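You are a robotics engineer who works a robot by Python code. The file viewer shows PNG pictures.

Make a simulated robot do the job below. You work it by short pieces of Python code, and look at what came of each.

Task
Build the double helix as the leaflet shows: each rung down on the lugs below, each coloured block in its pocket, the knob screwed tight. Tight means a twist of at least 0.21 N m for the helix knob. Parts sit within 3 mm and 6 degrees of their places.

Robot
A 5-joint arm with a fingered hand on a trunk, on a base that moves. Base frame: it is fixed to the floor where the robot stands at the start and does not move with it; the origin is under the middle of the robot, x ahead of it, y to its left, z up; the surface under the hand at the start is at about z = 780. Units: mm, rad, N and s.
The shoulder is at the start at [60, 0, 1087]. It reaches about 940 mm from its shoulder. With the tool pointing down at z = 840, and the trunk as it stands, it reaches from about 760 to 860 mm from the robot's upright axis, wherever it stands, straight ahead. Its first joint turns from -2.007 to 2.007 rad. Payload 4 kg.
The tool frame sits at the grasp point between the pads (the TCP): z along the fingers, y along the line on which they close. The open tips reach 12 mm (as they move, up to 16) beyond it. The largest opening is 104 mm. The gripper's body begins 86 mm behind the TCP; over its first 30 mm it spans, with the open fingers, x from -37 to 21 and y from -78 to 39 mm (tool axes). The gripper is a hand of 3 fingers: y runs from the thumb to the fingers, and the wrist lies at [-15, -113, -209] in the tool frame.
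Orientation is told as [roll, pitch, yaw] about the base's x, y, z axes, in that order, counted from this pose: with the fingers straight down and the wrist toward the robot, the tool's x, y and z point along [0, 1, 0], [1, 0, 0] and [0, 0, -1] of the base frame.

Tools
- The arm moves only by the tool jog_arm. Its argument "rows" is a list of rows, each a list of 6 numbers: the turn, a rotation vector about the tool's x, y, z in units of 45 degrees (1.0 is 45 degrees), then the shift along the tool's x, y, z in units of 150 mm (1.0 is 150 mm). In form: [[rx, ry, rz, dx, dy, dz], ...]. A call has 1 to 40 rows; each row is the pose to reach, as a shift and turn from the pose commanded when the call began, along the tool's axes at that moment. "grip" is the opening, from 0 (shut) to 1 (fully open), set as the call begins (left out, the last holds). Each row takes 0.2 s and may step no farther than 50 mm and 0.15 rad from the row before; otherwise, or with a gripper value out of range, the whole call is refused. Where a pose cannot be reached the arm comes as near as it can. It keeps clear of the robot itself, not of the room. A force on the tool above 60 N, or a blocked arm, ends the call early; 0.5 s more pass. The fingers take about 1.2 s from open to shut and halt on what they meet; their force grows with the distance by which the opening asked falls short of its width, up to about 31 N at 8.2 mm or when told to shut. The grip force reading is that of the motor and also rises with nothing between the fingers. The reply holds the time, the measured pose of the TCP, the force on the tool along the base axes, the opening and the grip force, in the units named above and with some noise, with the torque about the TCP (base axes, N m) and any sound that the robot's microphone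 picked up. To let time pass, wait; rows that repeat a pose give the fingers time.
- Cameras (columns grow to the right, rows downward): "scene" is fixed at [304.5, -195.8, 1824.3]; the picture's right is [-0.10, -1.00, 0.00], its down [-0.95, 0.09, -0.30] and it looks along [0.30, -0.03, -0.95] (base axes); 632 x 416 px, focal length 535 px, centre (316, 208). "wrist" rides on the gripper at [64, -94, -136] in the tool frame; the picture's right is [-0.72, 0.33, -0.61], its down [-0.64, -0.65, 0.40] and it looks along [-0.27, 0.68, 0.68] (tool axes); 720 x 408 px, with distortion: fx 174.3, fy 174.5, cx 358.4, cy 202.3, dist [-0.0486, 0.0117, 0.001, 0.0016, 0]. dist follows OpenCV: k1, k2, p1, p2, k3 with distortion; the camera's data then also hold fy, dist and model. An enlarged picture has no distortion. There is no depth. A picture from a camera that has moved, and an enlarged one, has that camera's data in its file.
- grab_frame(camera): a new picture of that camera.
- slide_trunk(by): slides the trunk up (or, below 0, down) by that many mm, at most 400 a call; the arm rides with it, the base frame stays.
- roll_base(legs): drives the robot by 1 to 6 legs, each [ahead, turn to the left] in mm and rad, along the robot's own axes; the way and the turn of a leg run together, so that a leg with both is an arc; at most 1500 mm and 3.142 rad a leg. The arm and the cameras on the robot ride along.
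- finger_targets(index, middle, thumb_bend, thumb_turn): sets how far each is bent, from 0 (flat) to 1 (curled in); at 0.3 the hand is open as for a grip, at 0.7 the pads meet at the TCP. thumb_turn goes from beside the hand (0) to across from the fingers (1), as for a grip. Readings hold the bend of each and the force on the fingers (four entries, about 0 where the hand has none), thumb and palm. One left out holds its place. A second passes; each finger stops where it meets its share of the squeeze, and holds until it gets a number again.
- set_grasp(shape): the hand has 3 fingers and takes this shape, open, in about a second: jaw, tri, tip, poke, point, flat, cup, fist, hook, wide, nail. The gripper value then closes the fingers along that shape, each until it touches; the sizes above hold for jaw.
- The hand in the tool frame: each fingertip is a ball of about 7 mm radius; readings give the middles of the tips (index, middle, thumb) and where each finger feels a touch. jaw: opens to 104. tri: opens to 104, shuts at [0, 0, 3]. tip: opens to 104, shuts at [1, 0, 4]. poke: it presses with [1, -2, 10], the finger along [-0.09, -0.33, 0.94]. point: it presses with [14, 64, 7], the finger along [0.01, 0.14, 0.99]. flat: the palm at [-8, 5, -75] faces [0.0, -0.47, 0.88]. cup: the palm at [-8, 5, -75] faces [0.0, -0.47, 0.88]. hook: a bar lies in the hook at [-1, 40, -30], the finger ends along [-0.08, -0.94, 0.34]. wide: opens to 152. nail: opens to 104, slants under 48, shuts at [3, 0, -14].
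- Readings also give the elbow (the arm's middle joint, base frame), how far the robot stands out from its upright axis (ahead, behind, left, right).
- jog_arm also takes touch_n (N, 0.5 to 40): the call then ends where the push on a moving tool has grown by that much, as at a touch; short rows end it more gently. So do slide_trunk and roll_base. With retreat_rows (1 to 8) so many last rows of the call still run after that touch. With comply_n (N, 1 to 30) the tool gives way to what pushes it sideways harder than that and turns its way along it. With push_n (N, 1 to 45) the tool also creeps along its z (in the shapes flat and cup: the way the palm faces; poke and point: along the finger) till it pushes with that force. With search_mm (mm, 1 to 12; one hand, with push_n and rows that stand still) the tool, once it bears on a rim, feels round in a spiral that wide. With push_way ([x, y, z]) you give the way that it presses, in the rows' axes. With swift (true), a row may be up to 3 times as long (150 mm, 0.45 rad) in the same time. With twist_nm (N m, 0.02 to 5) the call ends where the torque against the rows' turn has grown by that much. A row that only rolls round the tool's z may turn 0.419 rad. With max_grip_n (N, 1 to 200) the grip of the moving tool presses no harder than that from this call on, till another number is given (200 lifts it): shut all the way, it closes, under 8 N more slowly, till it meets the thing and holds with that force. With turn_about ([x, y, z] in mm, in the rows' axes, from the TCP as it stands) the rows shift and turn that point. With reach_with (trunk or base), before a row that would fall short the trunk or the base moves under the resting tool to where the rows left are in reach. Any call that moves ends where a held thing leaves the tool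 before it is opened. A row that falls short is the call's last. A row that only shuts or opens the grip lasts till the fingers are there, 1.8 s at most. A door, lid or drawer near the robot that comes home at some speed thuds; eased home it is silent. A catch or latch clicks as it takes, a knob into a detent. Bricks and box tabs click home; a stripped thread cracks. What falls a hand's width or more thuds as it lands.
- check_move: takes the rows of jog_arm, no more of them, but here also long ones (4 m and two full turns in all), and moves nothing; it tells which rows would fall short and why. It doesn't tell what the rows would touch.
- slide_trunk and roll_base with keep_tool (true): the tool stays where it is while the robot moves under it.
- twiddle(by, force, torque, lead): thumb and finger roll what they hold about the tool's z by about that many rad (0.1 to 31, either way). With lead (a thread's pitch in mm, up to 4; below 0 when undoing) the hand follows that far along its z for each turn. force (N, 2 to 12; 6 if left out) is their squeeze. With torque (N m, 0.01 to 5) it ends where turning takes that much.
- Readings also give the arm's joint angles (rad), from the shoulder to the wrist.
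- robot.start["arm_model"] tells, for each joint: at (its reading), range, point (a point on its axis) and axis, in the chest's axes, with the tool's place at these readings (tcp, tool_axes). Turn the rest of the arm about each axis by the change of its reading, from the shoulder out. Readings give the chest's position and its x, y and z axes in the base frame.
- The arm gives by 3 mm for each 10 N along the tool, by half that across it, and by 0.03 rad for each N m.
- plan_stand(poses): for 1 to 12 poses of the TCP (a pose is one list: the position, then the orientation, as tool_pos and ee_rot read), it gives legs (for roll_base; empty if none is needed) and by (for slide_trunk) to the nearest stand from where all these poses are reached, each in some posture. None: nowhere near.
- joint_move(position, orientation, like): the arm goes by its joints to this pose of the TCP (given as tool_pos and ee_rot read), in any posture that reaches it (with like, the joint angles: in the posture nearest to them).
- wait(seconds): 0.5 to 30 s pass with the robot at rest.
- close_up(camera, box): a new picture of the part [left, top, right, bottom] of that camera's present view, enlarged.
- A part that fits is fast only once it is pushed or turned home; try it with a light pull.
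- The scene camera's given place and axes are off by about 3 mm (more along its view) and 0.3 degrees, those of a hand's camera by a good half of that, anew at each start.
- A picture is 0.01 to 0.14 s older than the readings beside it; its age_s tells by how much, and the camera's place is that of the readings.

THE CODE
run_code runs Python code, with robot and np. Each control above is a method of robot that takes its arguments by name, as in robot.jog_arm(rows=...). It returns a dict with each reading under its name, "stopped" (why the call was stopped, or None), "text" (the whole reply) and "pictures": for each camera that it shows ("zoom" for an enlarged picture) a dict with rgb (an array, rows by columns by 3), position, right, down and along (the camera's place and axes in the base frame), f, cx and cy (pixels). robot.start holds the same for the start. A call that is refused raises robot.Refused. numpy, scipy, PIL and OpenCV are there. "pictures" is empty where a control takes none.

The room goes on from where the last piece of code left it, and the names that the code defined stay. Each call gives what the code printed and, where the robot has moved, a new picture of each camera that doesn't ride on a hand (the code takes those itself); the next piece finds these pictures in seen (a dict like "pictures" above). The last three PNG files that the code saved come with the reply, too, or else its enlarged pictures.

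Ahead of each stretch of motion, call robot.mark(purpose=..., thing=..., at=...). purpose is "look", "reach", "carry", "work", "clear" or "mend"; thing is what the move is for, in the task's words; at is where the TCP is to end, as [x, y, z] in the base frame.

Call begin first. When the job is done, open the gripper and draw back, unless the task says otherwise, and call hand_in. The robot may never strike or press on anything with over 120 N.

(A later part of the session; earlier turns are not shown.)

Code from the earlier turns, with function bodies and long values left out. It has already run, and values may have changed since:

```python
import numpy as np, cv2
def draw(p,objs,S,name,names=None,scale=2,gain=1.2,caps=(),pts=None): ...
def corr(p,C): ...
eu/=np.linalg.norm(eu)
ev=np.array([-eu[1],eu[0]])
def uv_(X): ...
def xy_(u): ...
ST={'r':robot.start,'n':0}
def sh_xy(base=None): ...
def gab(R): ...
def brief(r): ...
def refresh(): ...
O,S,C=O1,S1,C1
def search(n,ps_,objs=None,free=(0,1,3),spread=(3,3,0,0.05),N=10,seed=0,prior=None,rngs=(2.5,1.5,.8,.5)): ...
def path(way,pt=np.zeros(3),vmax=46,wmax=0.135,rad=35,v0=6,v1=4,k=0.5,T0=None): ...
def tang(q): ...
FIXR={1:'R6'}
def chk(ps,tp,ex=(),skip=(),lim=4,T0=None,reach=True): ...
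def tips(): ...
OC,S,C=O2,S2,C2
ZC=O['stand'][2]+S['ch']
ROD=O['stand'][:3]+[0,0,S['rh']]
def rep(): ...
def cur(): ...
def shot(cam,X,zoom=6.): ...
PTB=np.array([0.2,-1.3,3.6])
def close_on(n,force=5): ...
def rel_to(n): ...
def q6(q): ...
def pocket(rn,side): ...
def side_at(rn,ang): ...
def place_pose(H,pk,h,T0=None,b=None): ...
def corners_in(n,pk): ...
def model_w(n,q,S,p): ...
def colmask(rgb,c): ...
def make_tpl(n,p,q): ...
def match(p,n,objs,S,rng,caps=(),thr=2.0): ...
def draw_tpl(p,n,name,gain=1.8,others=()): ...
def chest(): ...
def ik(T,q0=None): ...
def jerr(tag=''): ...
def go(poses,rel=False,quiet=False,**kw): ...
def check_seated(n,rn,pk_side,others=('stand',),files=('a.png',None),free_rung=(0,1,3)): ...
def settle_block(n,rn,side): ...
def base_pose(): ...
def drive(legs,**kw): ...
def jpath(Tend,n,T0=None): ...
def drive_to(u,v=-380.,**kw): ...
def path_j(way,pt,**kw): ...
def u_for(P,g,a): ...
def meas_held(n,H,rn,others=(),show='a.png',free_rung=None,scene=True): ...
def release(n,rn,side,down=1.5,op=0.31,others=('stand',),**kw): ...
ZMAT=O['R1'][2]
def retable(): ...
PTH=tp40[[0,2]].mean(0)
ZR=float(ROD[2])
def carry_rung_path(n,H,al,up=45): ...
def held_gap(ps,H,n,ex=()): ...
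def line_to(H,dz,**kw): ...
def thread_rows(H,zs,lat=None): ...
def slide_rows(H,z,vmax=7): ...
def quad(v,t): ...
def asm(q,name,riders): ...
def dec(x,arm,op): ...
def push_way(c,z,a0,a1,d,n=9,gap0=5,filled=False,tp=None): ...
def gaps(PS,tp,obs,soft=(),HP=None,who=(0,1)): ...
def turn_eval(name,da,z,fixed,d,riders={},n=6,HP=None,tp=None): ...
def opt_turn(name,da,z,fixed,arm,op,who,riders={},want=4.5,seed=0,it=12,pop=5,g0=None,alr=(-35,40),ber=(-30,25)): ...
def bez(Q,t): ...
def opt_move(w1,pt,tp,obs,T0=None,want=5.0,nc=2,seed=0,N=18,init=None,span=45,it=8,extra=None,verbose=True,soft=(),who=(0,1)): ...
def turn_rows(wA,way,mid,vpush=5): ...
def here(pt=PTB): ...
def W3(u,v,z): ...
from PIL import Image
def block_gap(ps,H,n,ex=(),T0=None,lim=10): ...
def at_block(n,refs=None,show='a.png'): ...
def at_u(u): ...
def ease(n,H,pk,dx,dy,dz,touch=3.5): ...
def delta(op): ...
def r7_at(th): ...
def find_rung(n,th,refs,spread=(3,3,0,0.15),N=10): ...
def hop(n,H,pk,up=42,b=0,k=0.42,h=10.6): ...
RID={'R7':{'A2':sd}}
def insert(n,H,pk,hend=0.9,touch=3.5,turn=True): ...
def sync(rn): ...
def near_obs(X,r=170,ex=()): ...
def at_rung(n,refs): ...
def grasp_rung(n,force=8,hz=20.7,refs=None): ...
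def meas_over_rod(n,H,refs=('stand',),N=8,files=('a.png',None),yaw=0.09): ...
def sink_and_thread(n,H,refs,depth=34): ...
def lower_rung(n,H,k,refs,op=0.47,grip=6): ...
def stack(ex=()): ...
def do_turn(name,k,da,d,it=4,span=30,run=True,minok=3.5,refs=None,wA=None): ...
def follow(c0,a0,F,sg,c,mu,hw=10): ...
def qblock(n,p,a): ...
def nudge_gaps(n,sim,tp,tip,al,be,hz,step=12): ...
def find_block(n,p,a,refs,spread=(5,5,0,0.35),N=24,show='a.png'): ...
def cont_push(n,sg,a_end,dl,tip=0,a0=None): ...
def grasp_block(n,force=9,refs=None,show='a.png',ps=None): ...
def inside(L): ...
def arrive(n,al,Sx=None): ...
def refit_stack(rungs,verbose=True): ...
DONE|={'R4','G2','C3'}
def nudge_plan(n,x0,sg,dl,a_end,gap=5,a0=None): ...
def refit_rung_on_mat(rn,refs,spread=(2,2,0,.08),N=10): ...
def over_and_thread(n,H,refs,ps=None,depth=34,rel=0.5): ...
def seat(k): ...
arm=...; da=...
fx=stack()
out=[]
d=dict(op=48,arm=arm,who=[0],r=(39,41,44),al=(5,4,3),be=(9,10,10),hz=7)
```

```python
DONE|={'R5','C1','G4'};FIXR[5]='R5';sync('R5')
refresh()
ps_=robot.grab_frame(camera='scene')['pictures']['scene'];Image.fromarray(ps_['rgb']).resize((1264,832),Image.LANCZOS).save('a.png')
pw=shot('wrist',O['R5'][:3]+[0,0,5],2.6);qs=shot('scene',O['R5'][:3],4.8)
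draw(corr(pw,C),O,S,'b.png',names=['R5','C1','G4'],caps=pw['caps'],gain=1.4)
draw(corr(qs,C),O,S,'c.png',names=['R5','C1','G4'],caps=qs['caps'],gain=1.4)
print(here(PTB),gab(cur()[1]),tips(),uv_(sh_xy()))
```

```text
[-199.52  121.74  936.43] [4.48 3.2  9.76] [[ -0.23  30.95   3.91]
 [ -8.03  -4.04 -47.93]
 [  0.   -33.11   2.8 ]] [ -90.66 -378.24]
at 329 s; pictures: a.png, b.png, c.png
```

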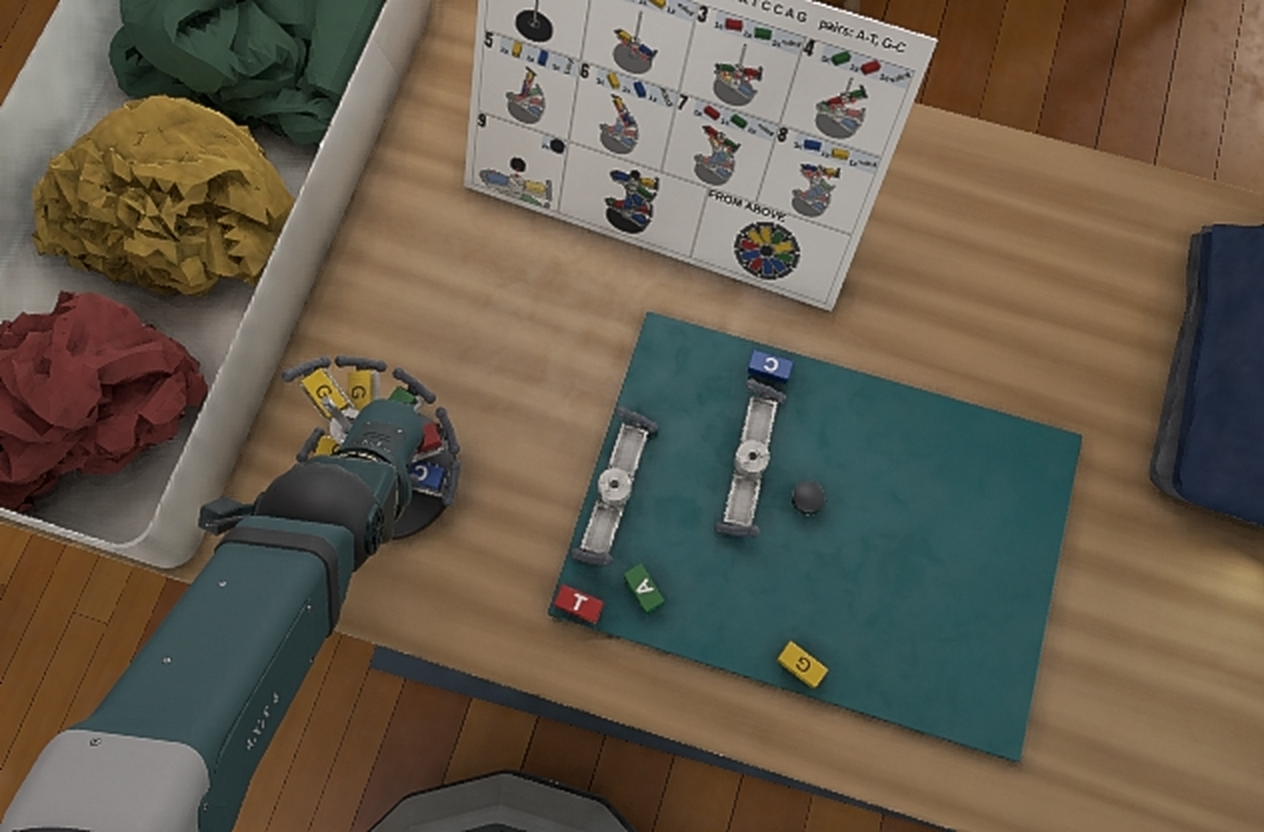

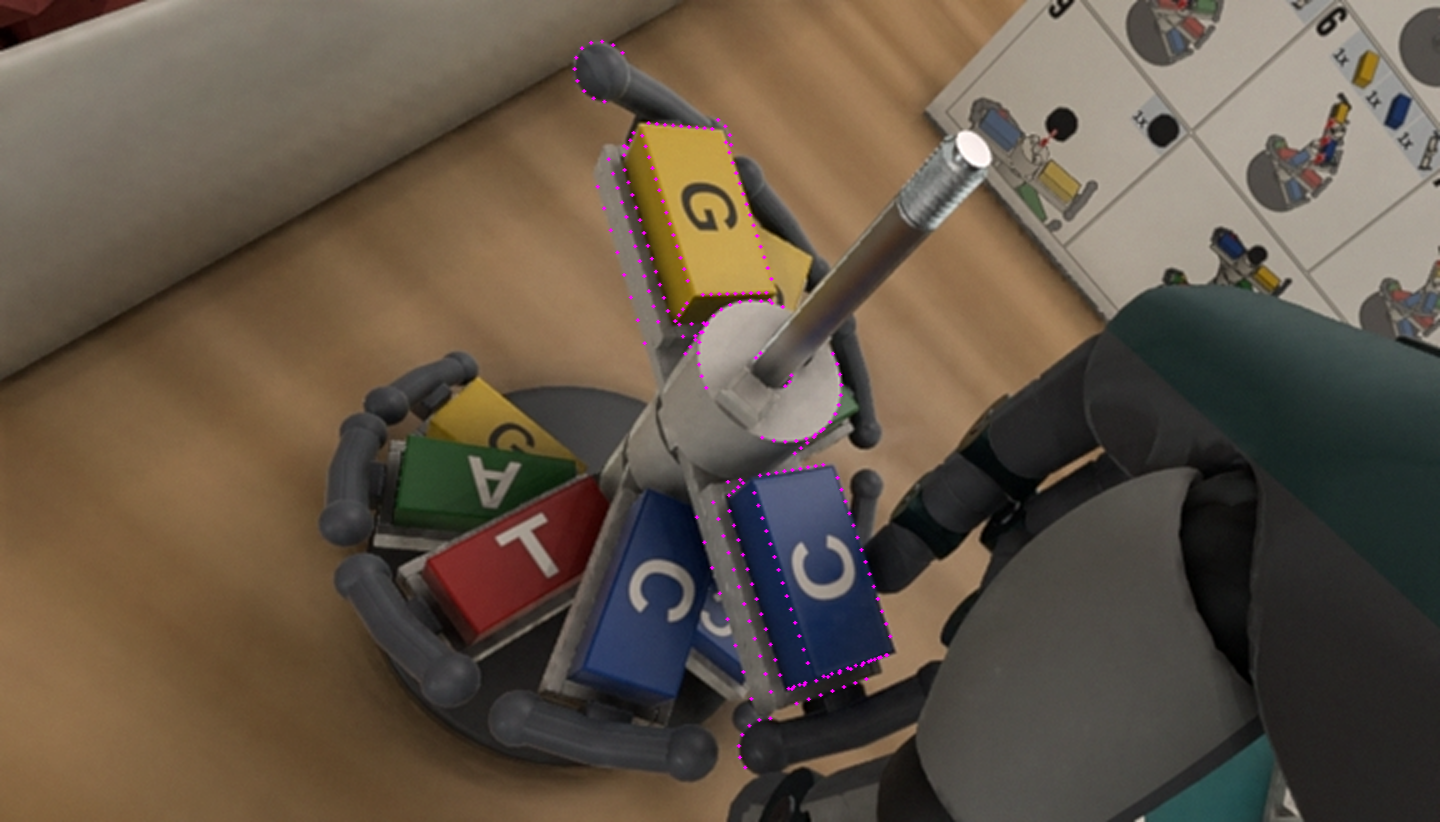

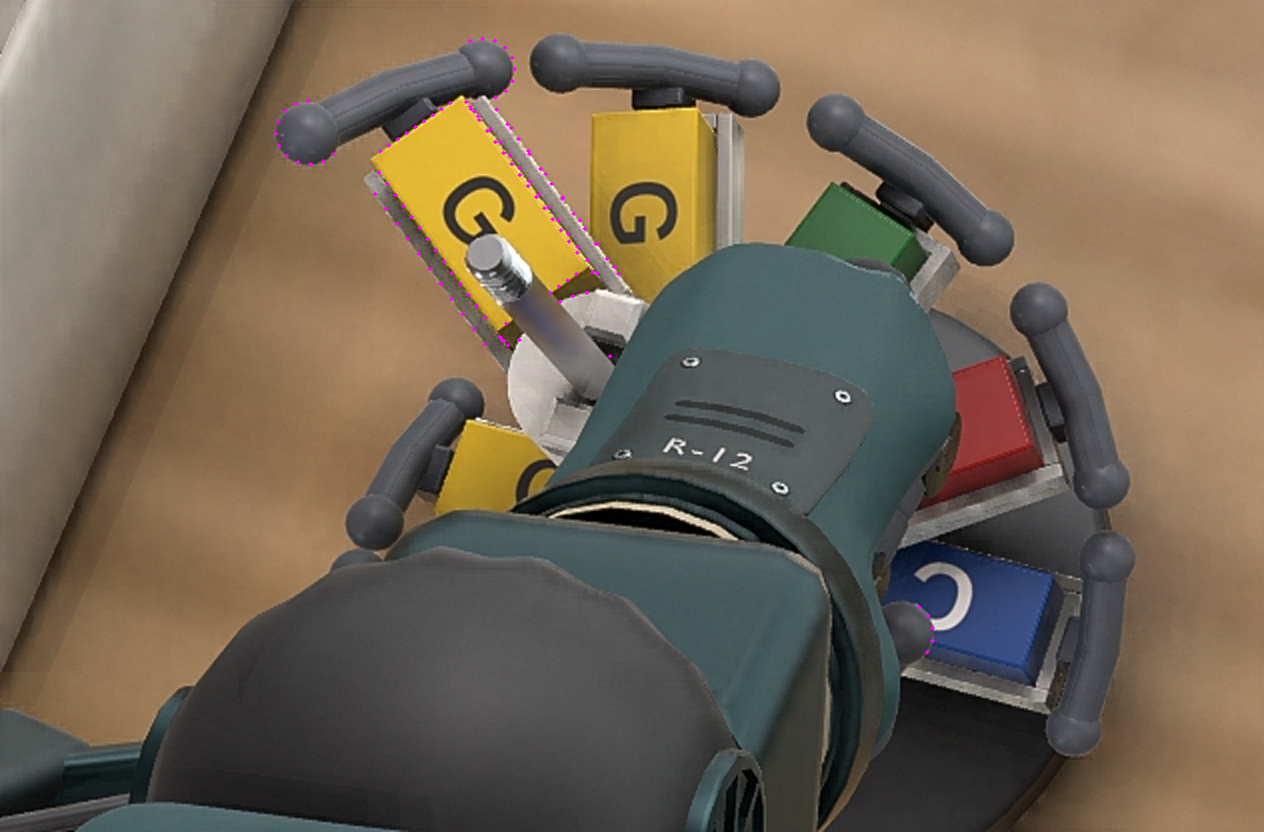

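```python
n='R1'
G=O[n][:3]+[0,0,21]
h=here(PTH);print(h)
s=cur()[0]+cur()[1]@PTH
for way,rad in [([(s+np.r_[2*eu+2*ev,14],3.5,9),(s+np.r_[14*eu+6*ev,52],6,6),(np.r_[xy_([-100,175]),975],16,2),(G+[0,0,60],22,0),(G,22,0)],[8,28,70,35]),
            ([(s+np.r_[2*eu+2*ev,14],3.5,9),(s+np.r_[10*eu+4*ev,50],6,6),(np.r_[xy_([-60,195]),985],19,1),(G,22,0)],[8,28,100])]:
    ps=path(way,pt=PTH,rad=rad,v0=4,v1=3.3,k=0.42)
    chk(ps,tips(),lim=8)
    print([g for g in gaps(ps[:9],tips(),stack())])
print(arrive('R1',22))
```

```text
[-199.56  122.21  936.25]
16 rows; every row is in reach ; gaps {('ix3', 'R5'): (5.0, 0), ('ix3', 'C1'): (6.0, 0), ('th3', 'R1'): (5.2, 47), ('ix3', 'R1'): (4.8, 47)}
[(5.04, 'ix3/R5'), (7.91, 'ix3/C1'), (15.68, 'ix3/C1'), (26.4, 'ix3/R5'), (37.03, 'ix3/R5'), (38.57, 'th3/R5'), (43.84, 'th3/R5'), (59.86, 'th3/R5'), (81.02, 'th2/R5')]
17 rows; every row is in reach ; gaps {('ix3', 'R5'): (4.9, 0), ('ix3', 'C1'): (5.9, 0), ('ix3', 'R1'): (4.8, 50), ('th3', 'R1'): (5.2, 50)}
[(4.85, 'ix3/R5'), (7.54, 'ix3/C1'), (13.89, 'ix3/C1'), (24.66, 'ix3/R5'), (34.19, 'ix3/R5'), (40.43, 'th3/R5'), (46.56, 'th3/R5'), (63.64, 'th3/R5'), (84.63, 'th3/R5')]
22.401156697491473
at 329 s; pictures: scene
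```

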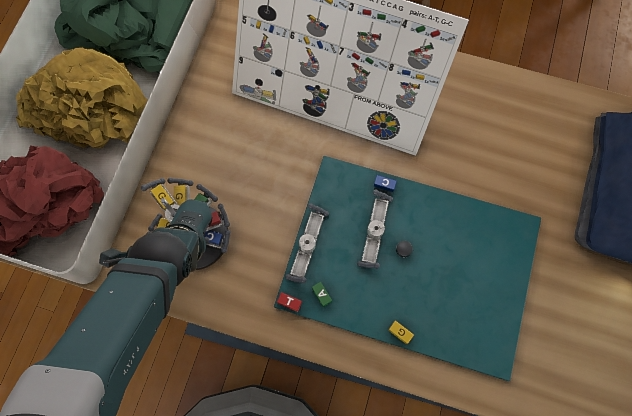

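```python
way=[(s+np.r_[2*eu+2*ev,14],3.5,9),(s+np.r_[12*eu+5*ev,46],6,6),(np.r_[xy_([-95,180]),962],16,2),(G+[0,0,62],22,0),(G,22,0)]
ps=path(way,pt=PTH,rad=[8,26,70,35],v0=4,v1=3.3,k=0.42)
cl=chk(ps,tips(),lim=8)
if min(v[0] for v in cl.values())>4:
    robot.mark(purpose='reach',thing='rung 6',at=list(map(float,ps[-1][0])))
    r=go(ps,rel=0.6)
    at_rung('R1',('T2','A3','R3'))
```

```text
16 rows; every row is in reach ; gaps {('ix3', 'R5'): (5.0, 0), ('ix3', 'C1'): (5.9, 0), ('th3', 'R1'): (5.2, 48), ('ix3', 'R1'): (4.8, 48)}
16 rows t 332.6 pos [ 553.9 -203.2  813.3] gab [-35.5  21.6  -0.1] F [0.3, -0.7, 0.3] T [-0.01, -0.01, -0.01] open 48.2 grip 0.1 stop None | err [1.77 0.22 0.58] []
view [-0.56 -0.24 -1.43 -0.75 -0.79  0.93] tool shift [-0.84 -0.94  0.98] {'T2w': (51, 57), 'A3w': (71, 77), 'R3w': (22, 31)}
R1 moved [-0.04  0.06  0.    0.  ] (189, 237, 0.078) pinch [ 0.95 -0.46 22.68]
at 333 s; pictures: scene, a.png, b.png
```

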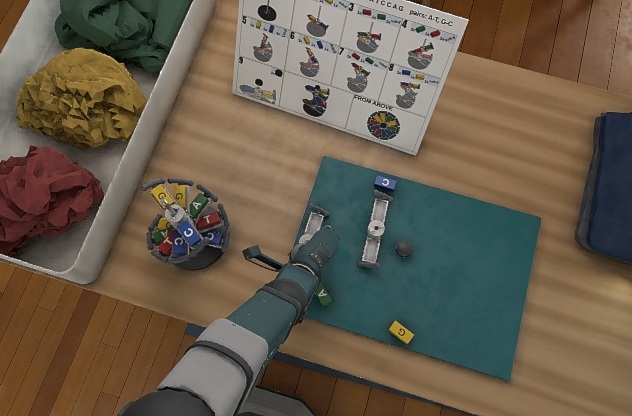

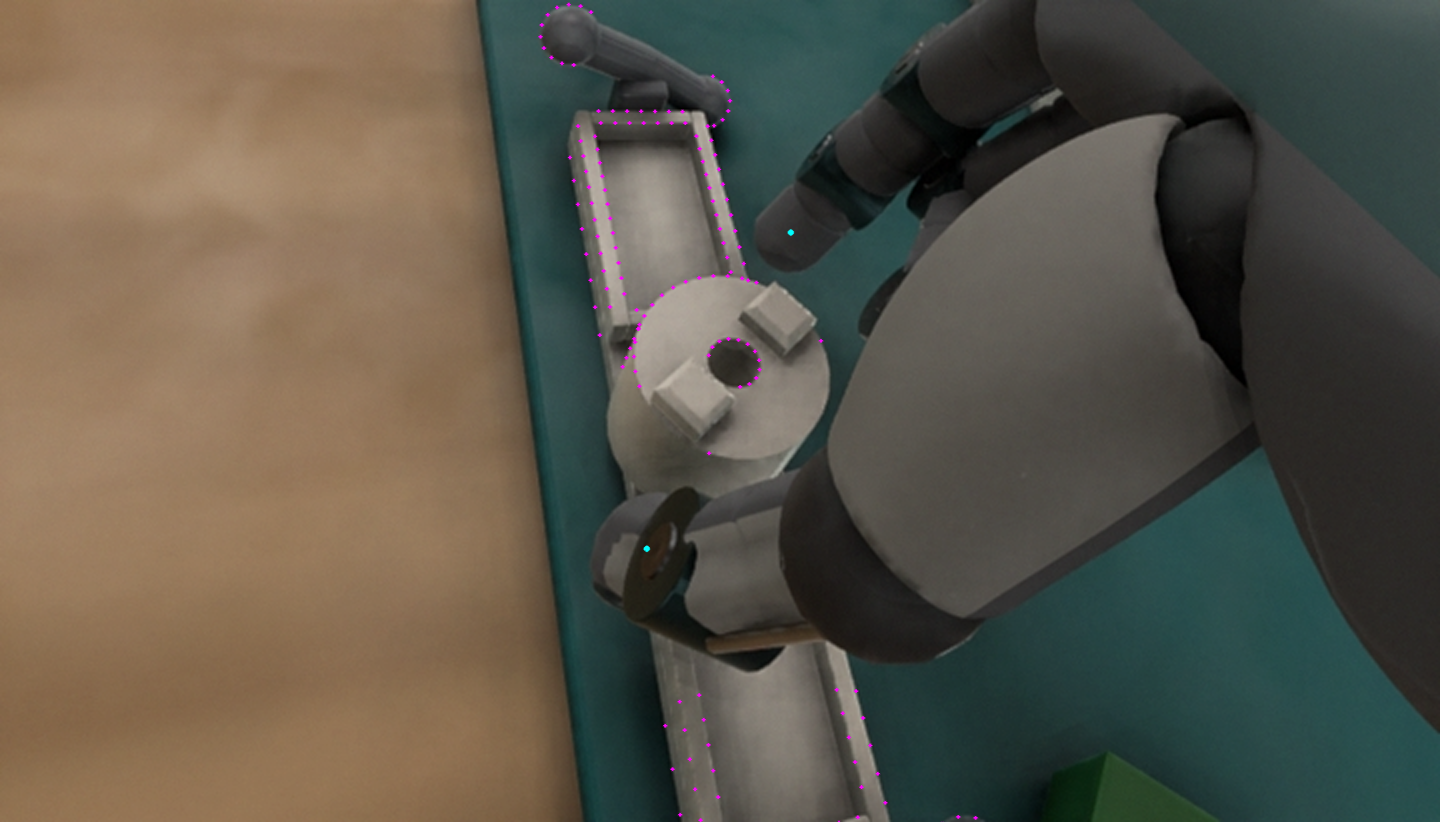

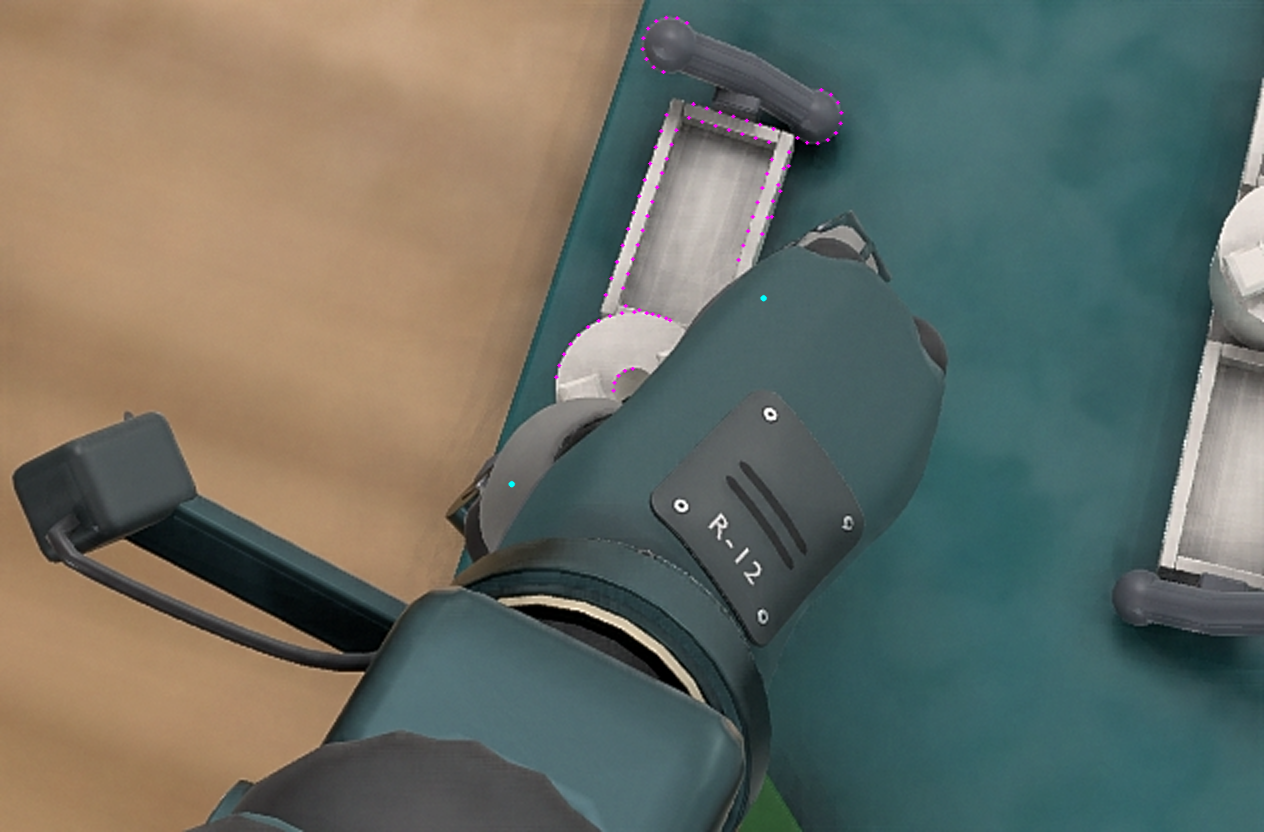

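```python
qs=shot('scene',O['R7'][:3]+[0,0,10],4.5)
for k in ['R5','R4','R7','R2','R6']:
    q,e=search(k,[qs],free=(3,),spread=(0,0,0,0.04),N=5);O[k]=q;sync(k);print(k,'%.1f'%(tang(q)%180),e)
draw(corr(qs,C),O,S,'c.png',names=['R5','C1','G4','R4','R7','R2','R6'],caps=qs['caps'],gain=1.4)
H=grasp_rung('R1',force=9,refs=('T2','A3','R3'))
```

```text
R5 145.3 (115, 184, 0.101)
R4 110.7 (63, 108, 0.111)
R7 74.1 (69, 115, 0.106)
R2 37.3 (50, 102, 0.207)
R6 1.9 (46, 84, 0.121)
2 rows t 333.5 pos [ 551.1 -201.1  813.6] gab [-35.5  21.6  -0.1] F [-0.8, -1.1, 0.4] T [-0.01, 0.01, 0.01] open 21.8 grip 4.5 stop None | err [-2.38  0.04  0.84] []
view [ 1.07 -0.98  1.01  1.2   0.08 -0.64] tool shift [ 1.43  0.28 -0.69] {'T2w': (50, 60), 'A3w': (68, 79), 'R3w': (39, 47)}
R1 moved [-1.5   2.61  0.04 -0.51  0.11  0.04] angle 88.9 (252, 0.022) pinch [-0.63 -0.17 20.36] tips [ 0.08 17.9   4.85] [  0.07 -25.04   3.16]
at 333 s; pictures: scene, c.png, a.png
```

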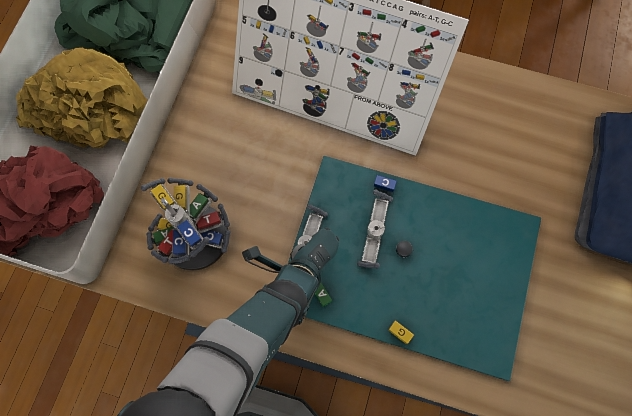

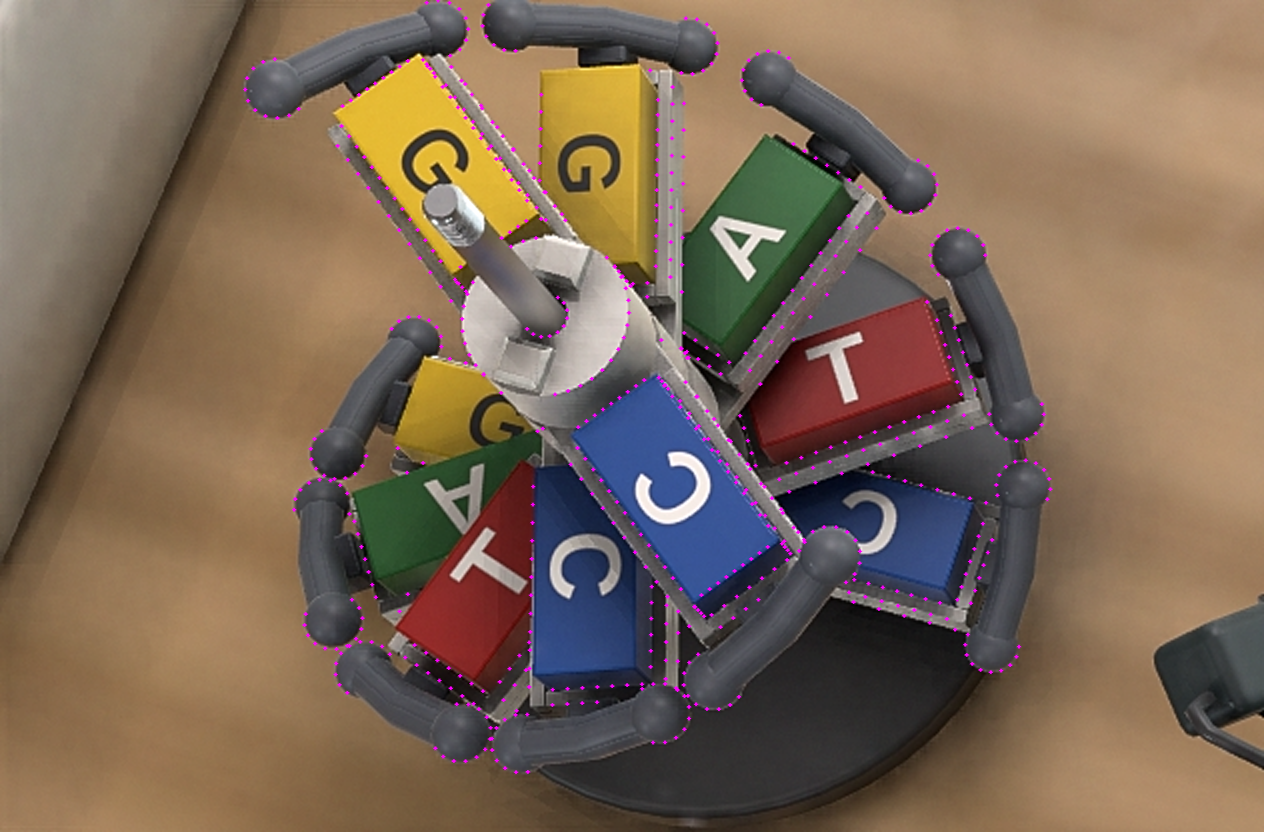

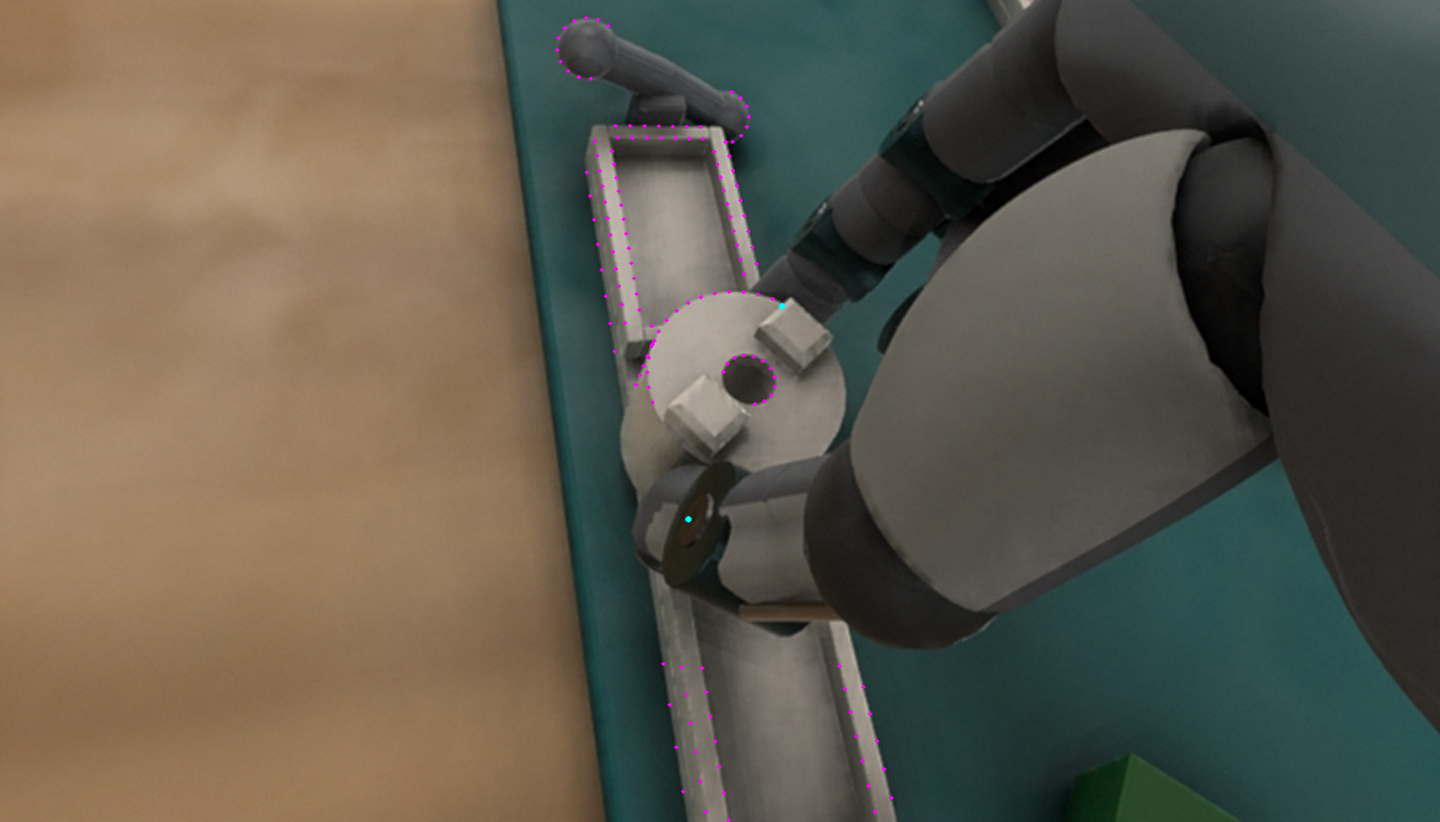

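```python
n='R1';refresh();print(brief(ST['r']))
al=gab(cur()[1])[1]
ps=carry_rung_path(n,H,al,up=45)
cl=chk(ps,tips(),ex=(n,),lim=8);hg=held_gap(ps,H,n);print(hg)
REF=('stand','R4','R5','C1','G4')
if min([v[0] for v in cl.values()]+[9])>4 and min([v[0] for k,v in hg.items() if v[1]>3]+[9])>4:
    robot.mark(purpose='carry',thing='rung 6',at=list(map(float,ps[-1][0]+[0,0,-(ZR+14-seat(6)-4.6)])))
    r=go(ps,rel=0.7)
    H=meas_over_rod(n,H,refs=REF,files=('a.png','b.png'))
```

```text
t 333.5 pos [ 551.1 -201.1  813.6] gab [-35.5  21.6  -0.1] F [-0.8, -1.1, 0.4] T [-0.01, 0.01, 0.01] open 21.8 grip 4.5 stop None
16 rows; every row is in reach ; gaps {}
{}
16 rows t 337.1 pos [ 596.4   20.1 1053. ] gab [-13.2  21.7   0.1] F [-0.2, -0.1, -1.1] T [0.05, 0.02, 0.0] open 22.3 grip 9.2 stop None | err [ 0.99  0.76 -1.4 ] []
view [-0.13  0.68  1.42 -0.51  0.45  0.94] tool shift [-0.53  0.53  0.9 ] {'standw': (10, 21), 'R4w': (34, 85), 'R5w': (63, 116), 'C1w': (7, 8), 'G4w': (35, 51)}
R1 vs rod [ 0.29  0.52 13.37] angle 110.0 tilt [-1.44 -0.61] (135, 196, 0.091) in-hand change [-0.7   0.34 -0.14] [-1.83 -0.8   0.81]
at 337 s; pictures: scene, a.png, b.png
```

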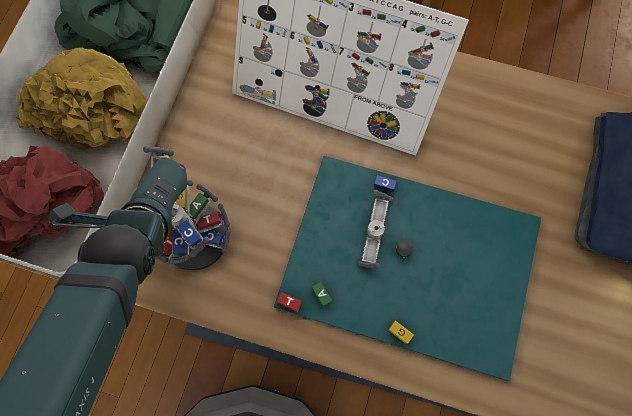

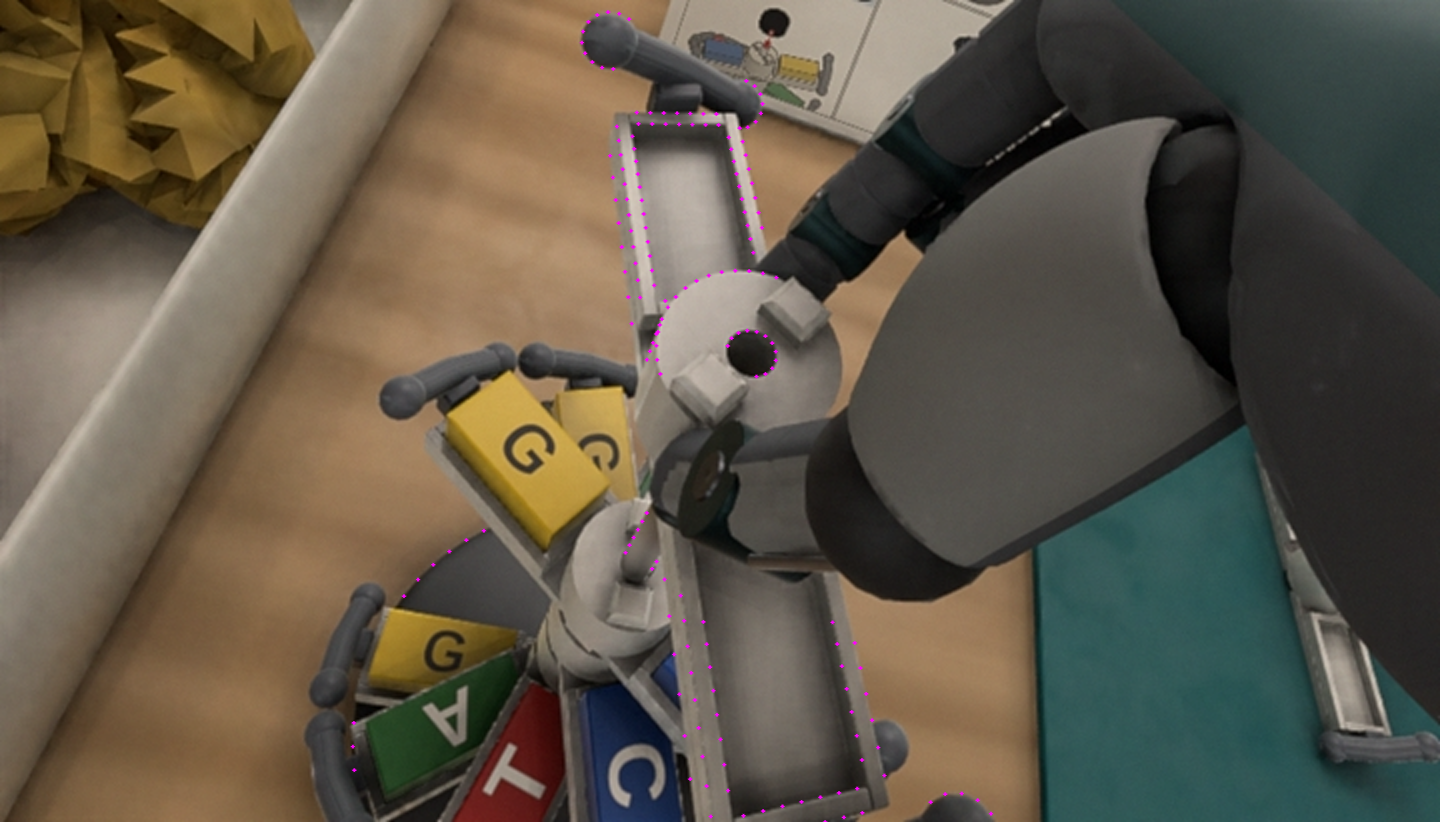

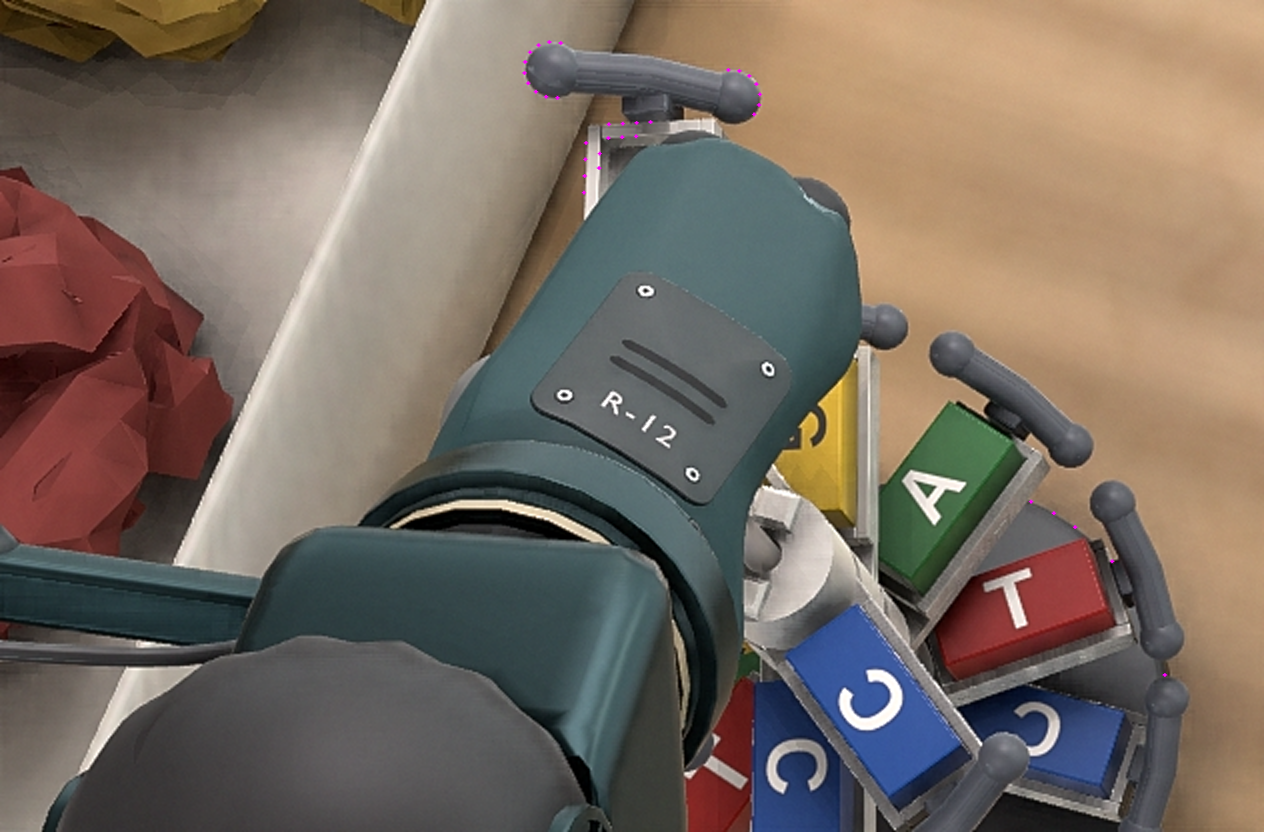

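```python
H,ok=sink_and_thread(n,H,REF);print(ok)
```

```text
4 rows t 338.2 pos [ 595.2   19.5 1044.2] gab [-13.2  21.7   0.1] F [-0.6, -1.0, -0.4] T [0.02, 0.01, 0.01] open 22.6 grip 8.3 stop None | err [-0.48  0.53  0.65] []
view [-0.84  0.67  0.91 -0.27 -0.01  0.56] tool shift [-0.31 -0.07  0.57] {'standw': (8, 16), 'R4w': (31, 74), 'R5w': (67, 108), 'C1w': (3, 4), 'G4w': (37, 53)}
R1 vs rod [-0.54  0.95  4.37] angle 108.6 tilt [-0.78 -0.29] (133, 197, 0.084) in-hand change [ 0.57 -0.11  0.05] [0.1  0.35 1.65]
14 rows t 341.3 pos [ 594.8   19.4 1006.5] gab [-13.2  21.7   0. ] F [-0.2, 0.0, -0.5] T [0.01, -0.02, 0.01] open 22.9 grip 8.7 stop None | err [-0.19 -0.4  -0.19] []
view [-0.01  0.47  0.37  0.48 -0.04  0.35] tool shift [ 0.43 -0.01  0.31] {'standw': (21, 32), 'R4w': (25, 65), 'R5w': (45, 86), 'C1w': (8, 13), 'G4w': (37, 48)}
R1 vs rod [  0.38   0.01 -33.66] angle 107.2 tilt [-0.04  0.04] (136, 199, 0.09) in-hand change [ 0.5  -0.12 -0.03] [0.18 0.51 1.38]
True
at 341 s; pictures: scene, b.png, a.png
```

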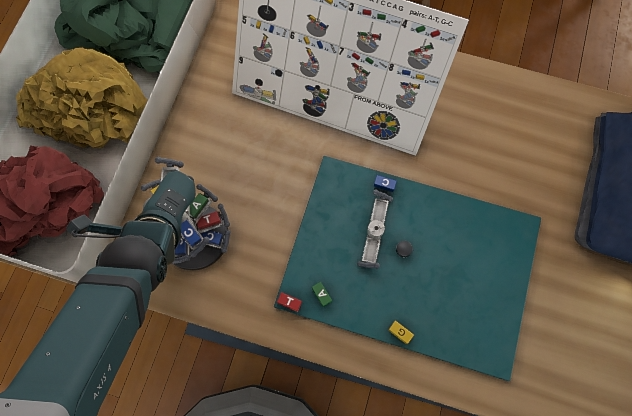

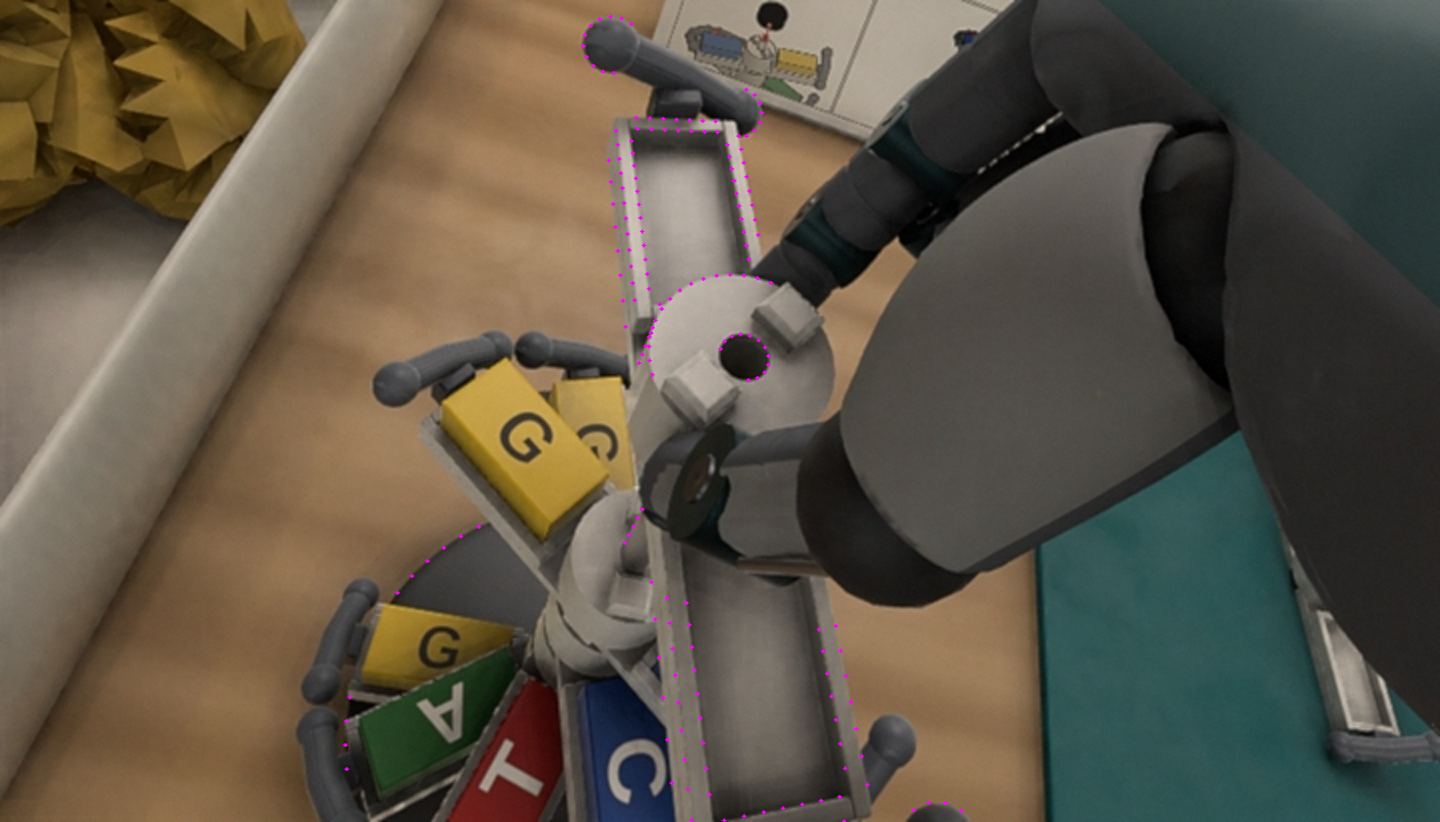

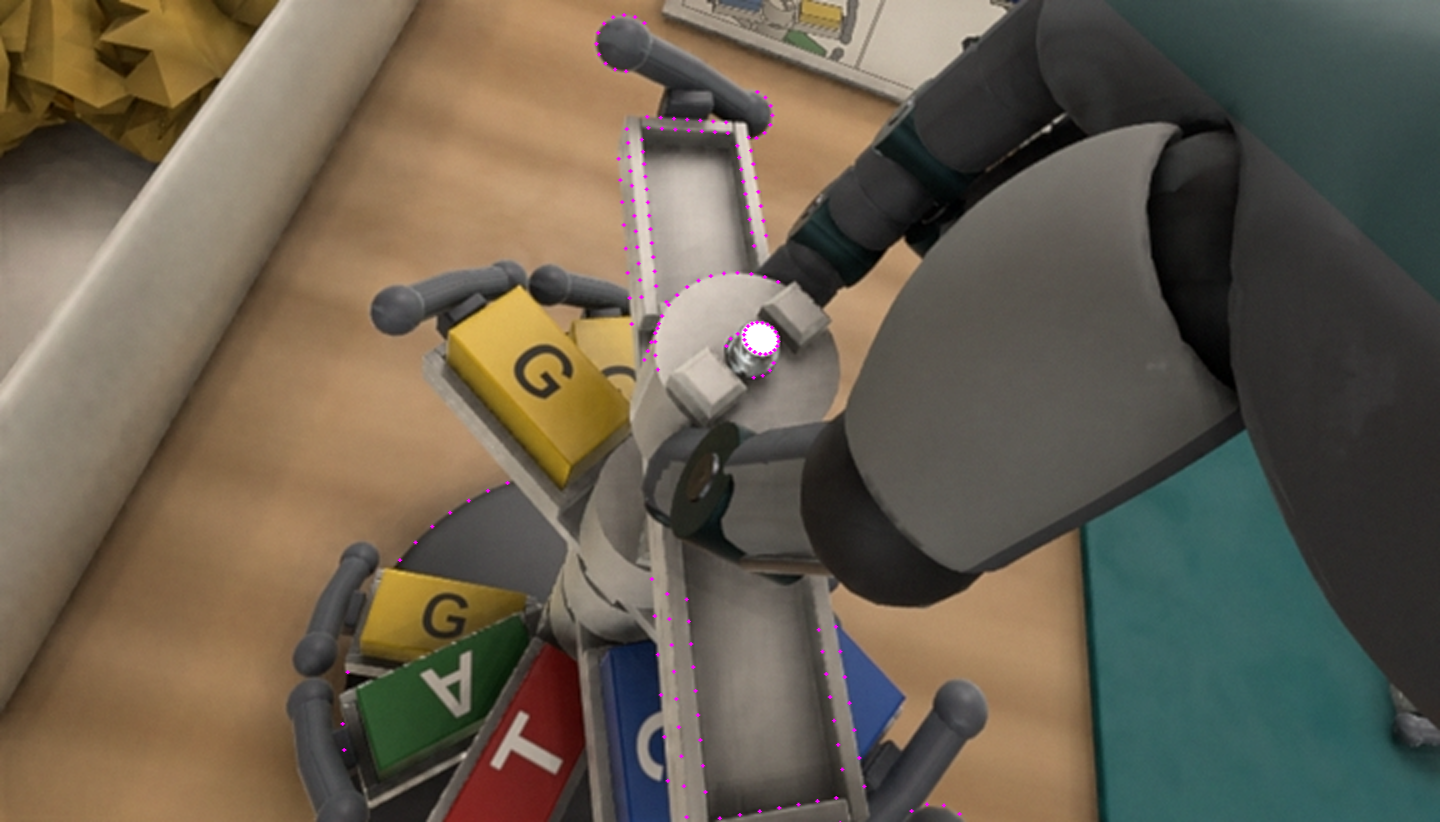

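```python
def seat(k): return ZC+28.0*(k-1)+(0.15 if k>3 else 0)
ok=lower_rung(n,H,6,REF);print(ok)
```

```text
8 rows; every row is in reach ; gaps {}
8 rows t 343.3 pos [595.4  19.  973.2] gab [-13.2  21.8  -0.1] F [-0.6, 0.2, 1.3] T [0.01, -0.02, 0.02] open 22.4 grip 6.2 stop None | err [0.94 0.46 0.08] []
rung bottom above its seat 4.7
2 rows t 344.6 pos [595.3  19.  972.8] gab [-13.2  21.8   0. ] F [-0.3, -0.4, 0.7] T [0.02, 0.01, 0.02] open 50.4 grip 0.0 stop None | err [-0.15  0.03 -0.49] ['mean force: [0.24, -0.01, 0.42]']
view [-1.27  1.45  1.28 -0.05 -0.63 -0.5 ] tool shift [-0.19 -0.73 -0.53] {'standw': (12, 17), 'R4w': (16, 52), 'R5w': (48, 84), 'C1w': (13, 15), 'G4w': (42, 44)}
R1 off rod [-0.07 -0.1 ] above collar 144.20 angle 107.9 (116, 168, 0.097)
above its seat 4.05
True
at 345 s; pictures: scene, a.png, b.png
```

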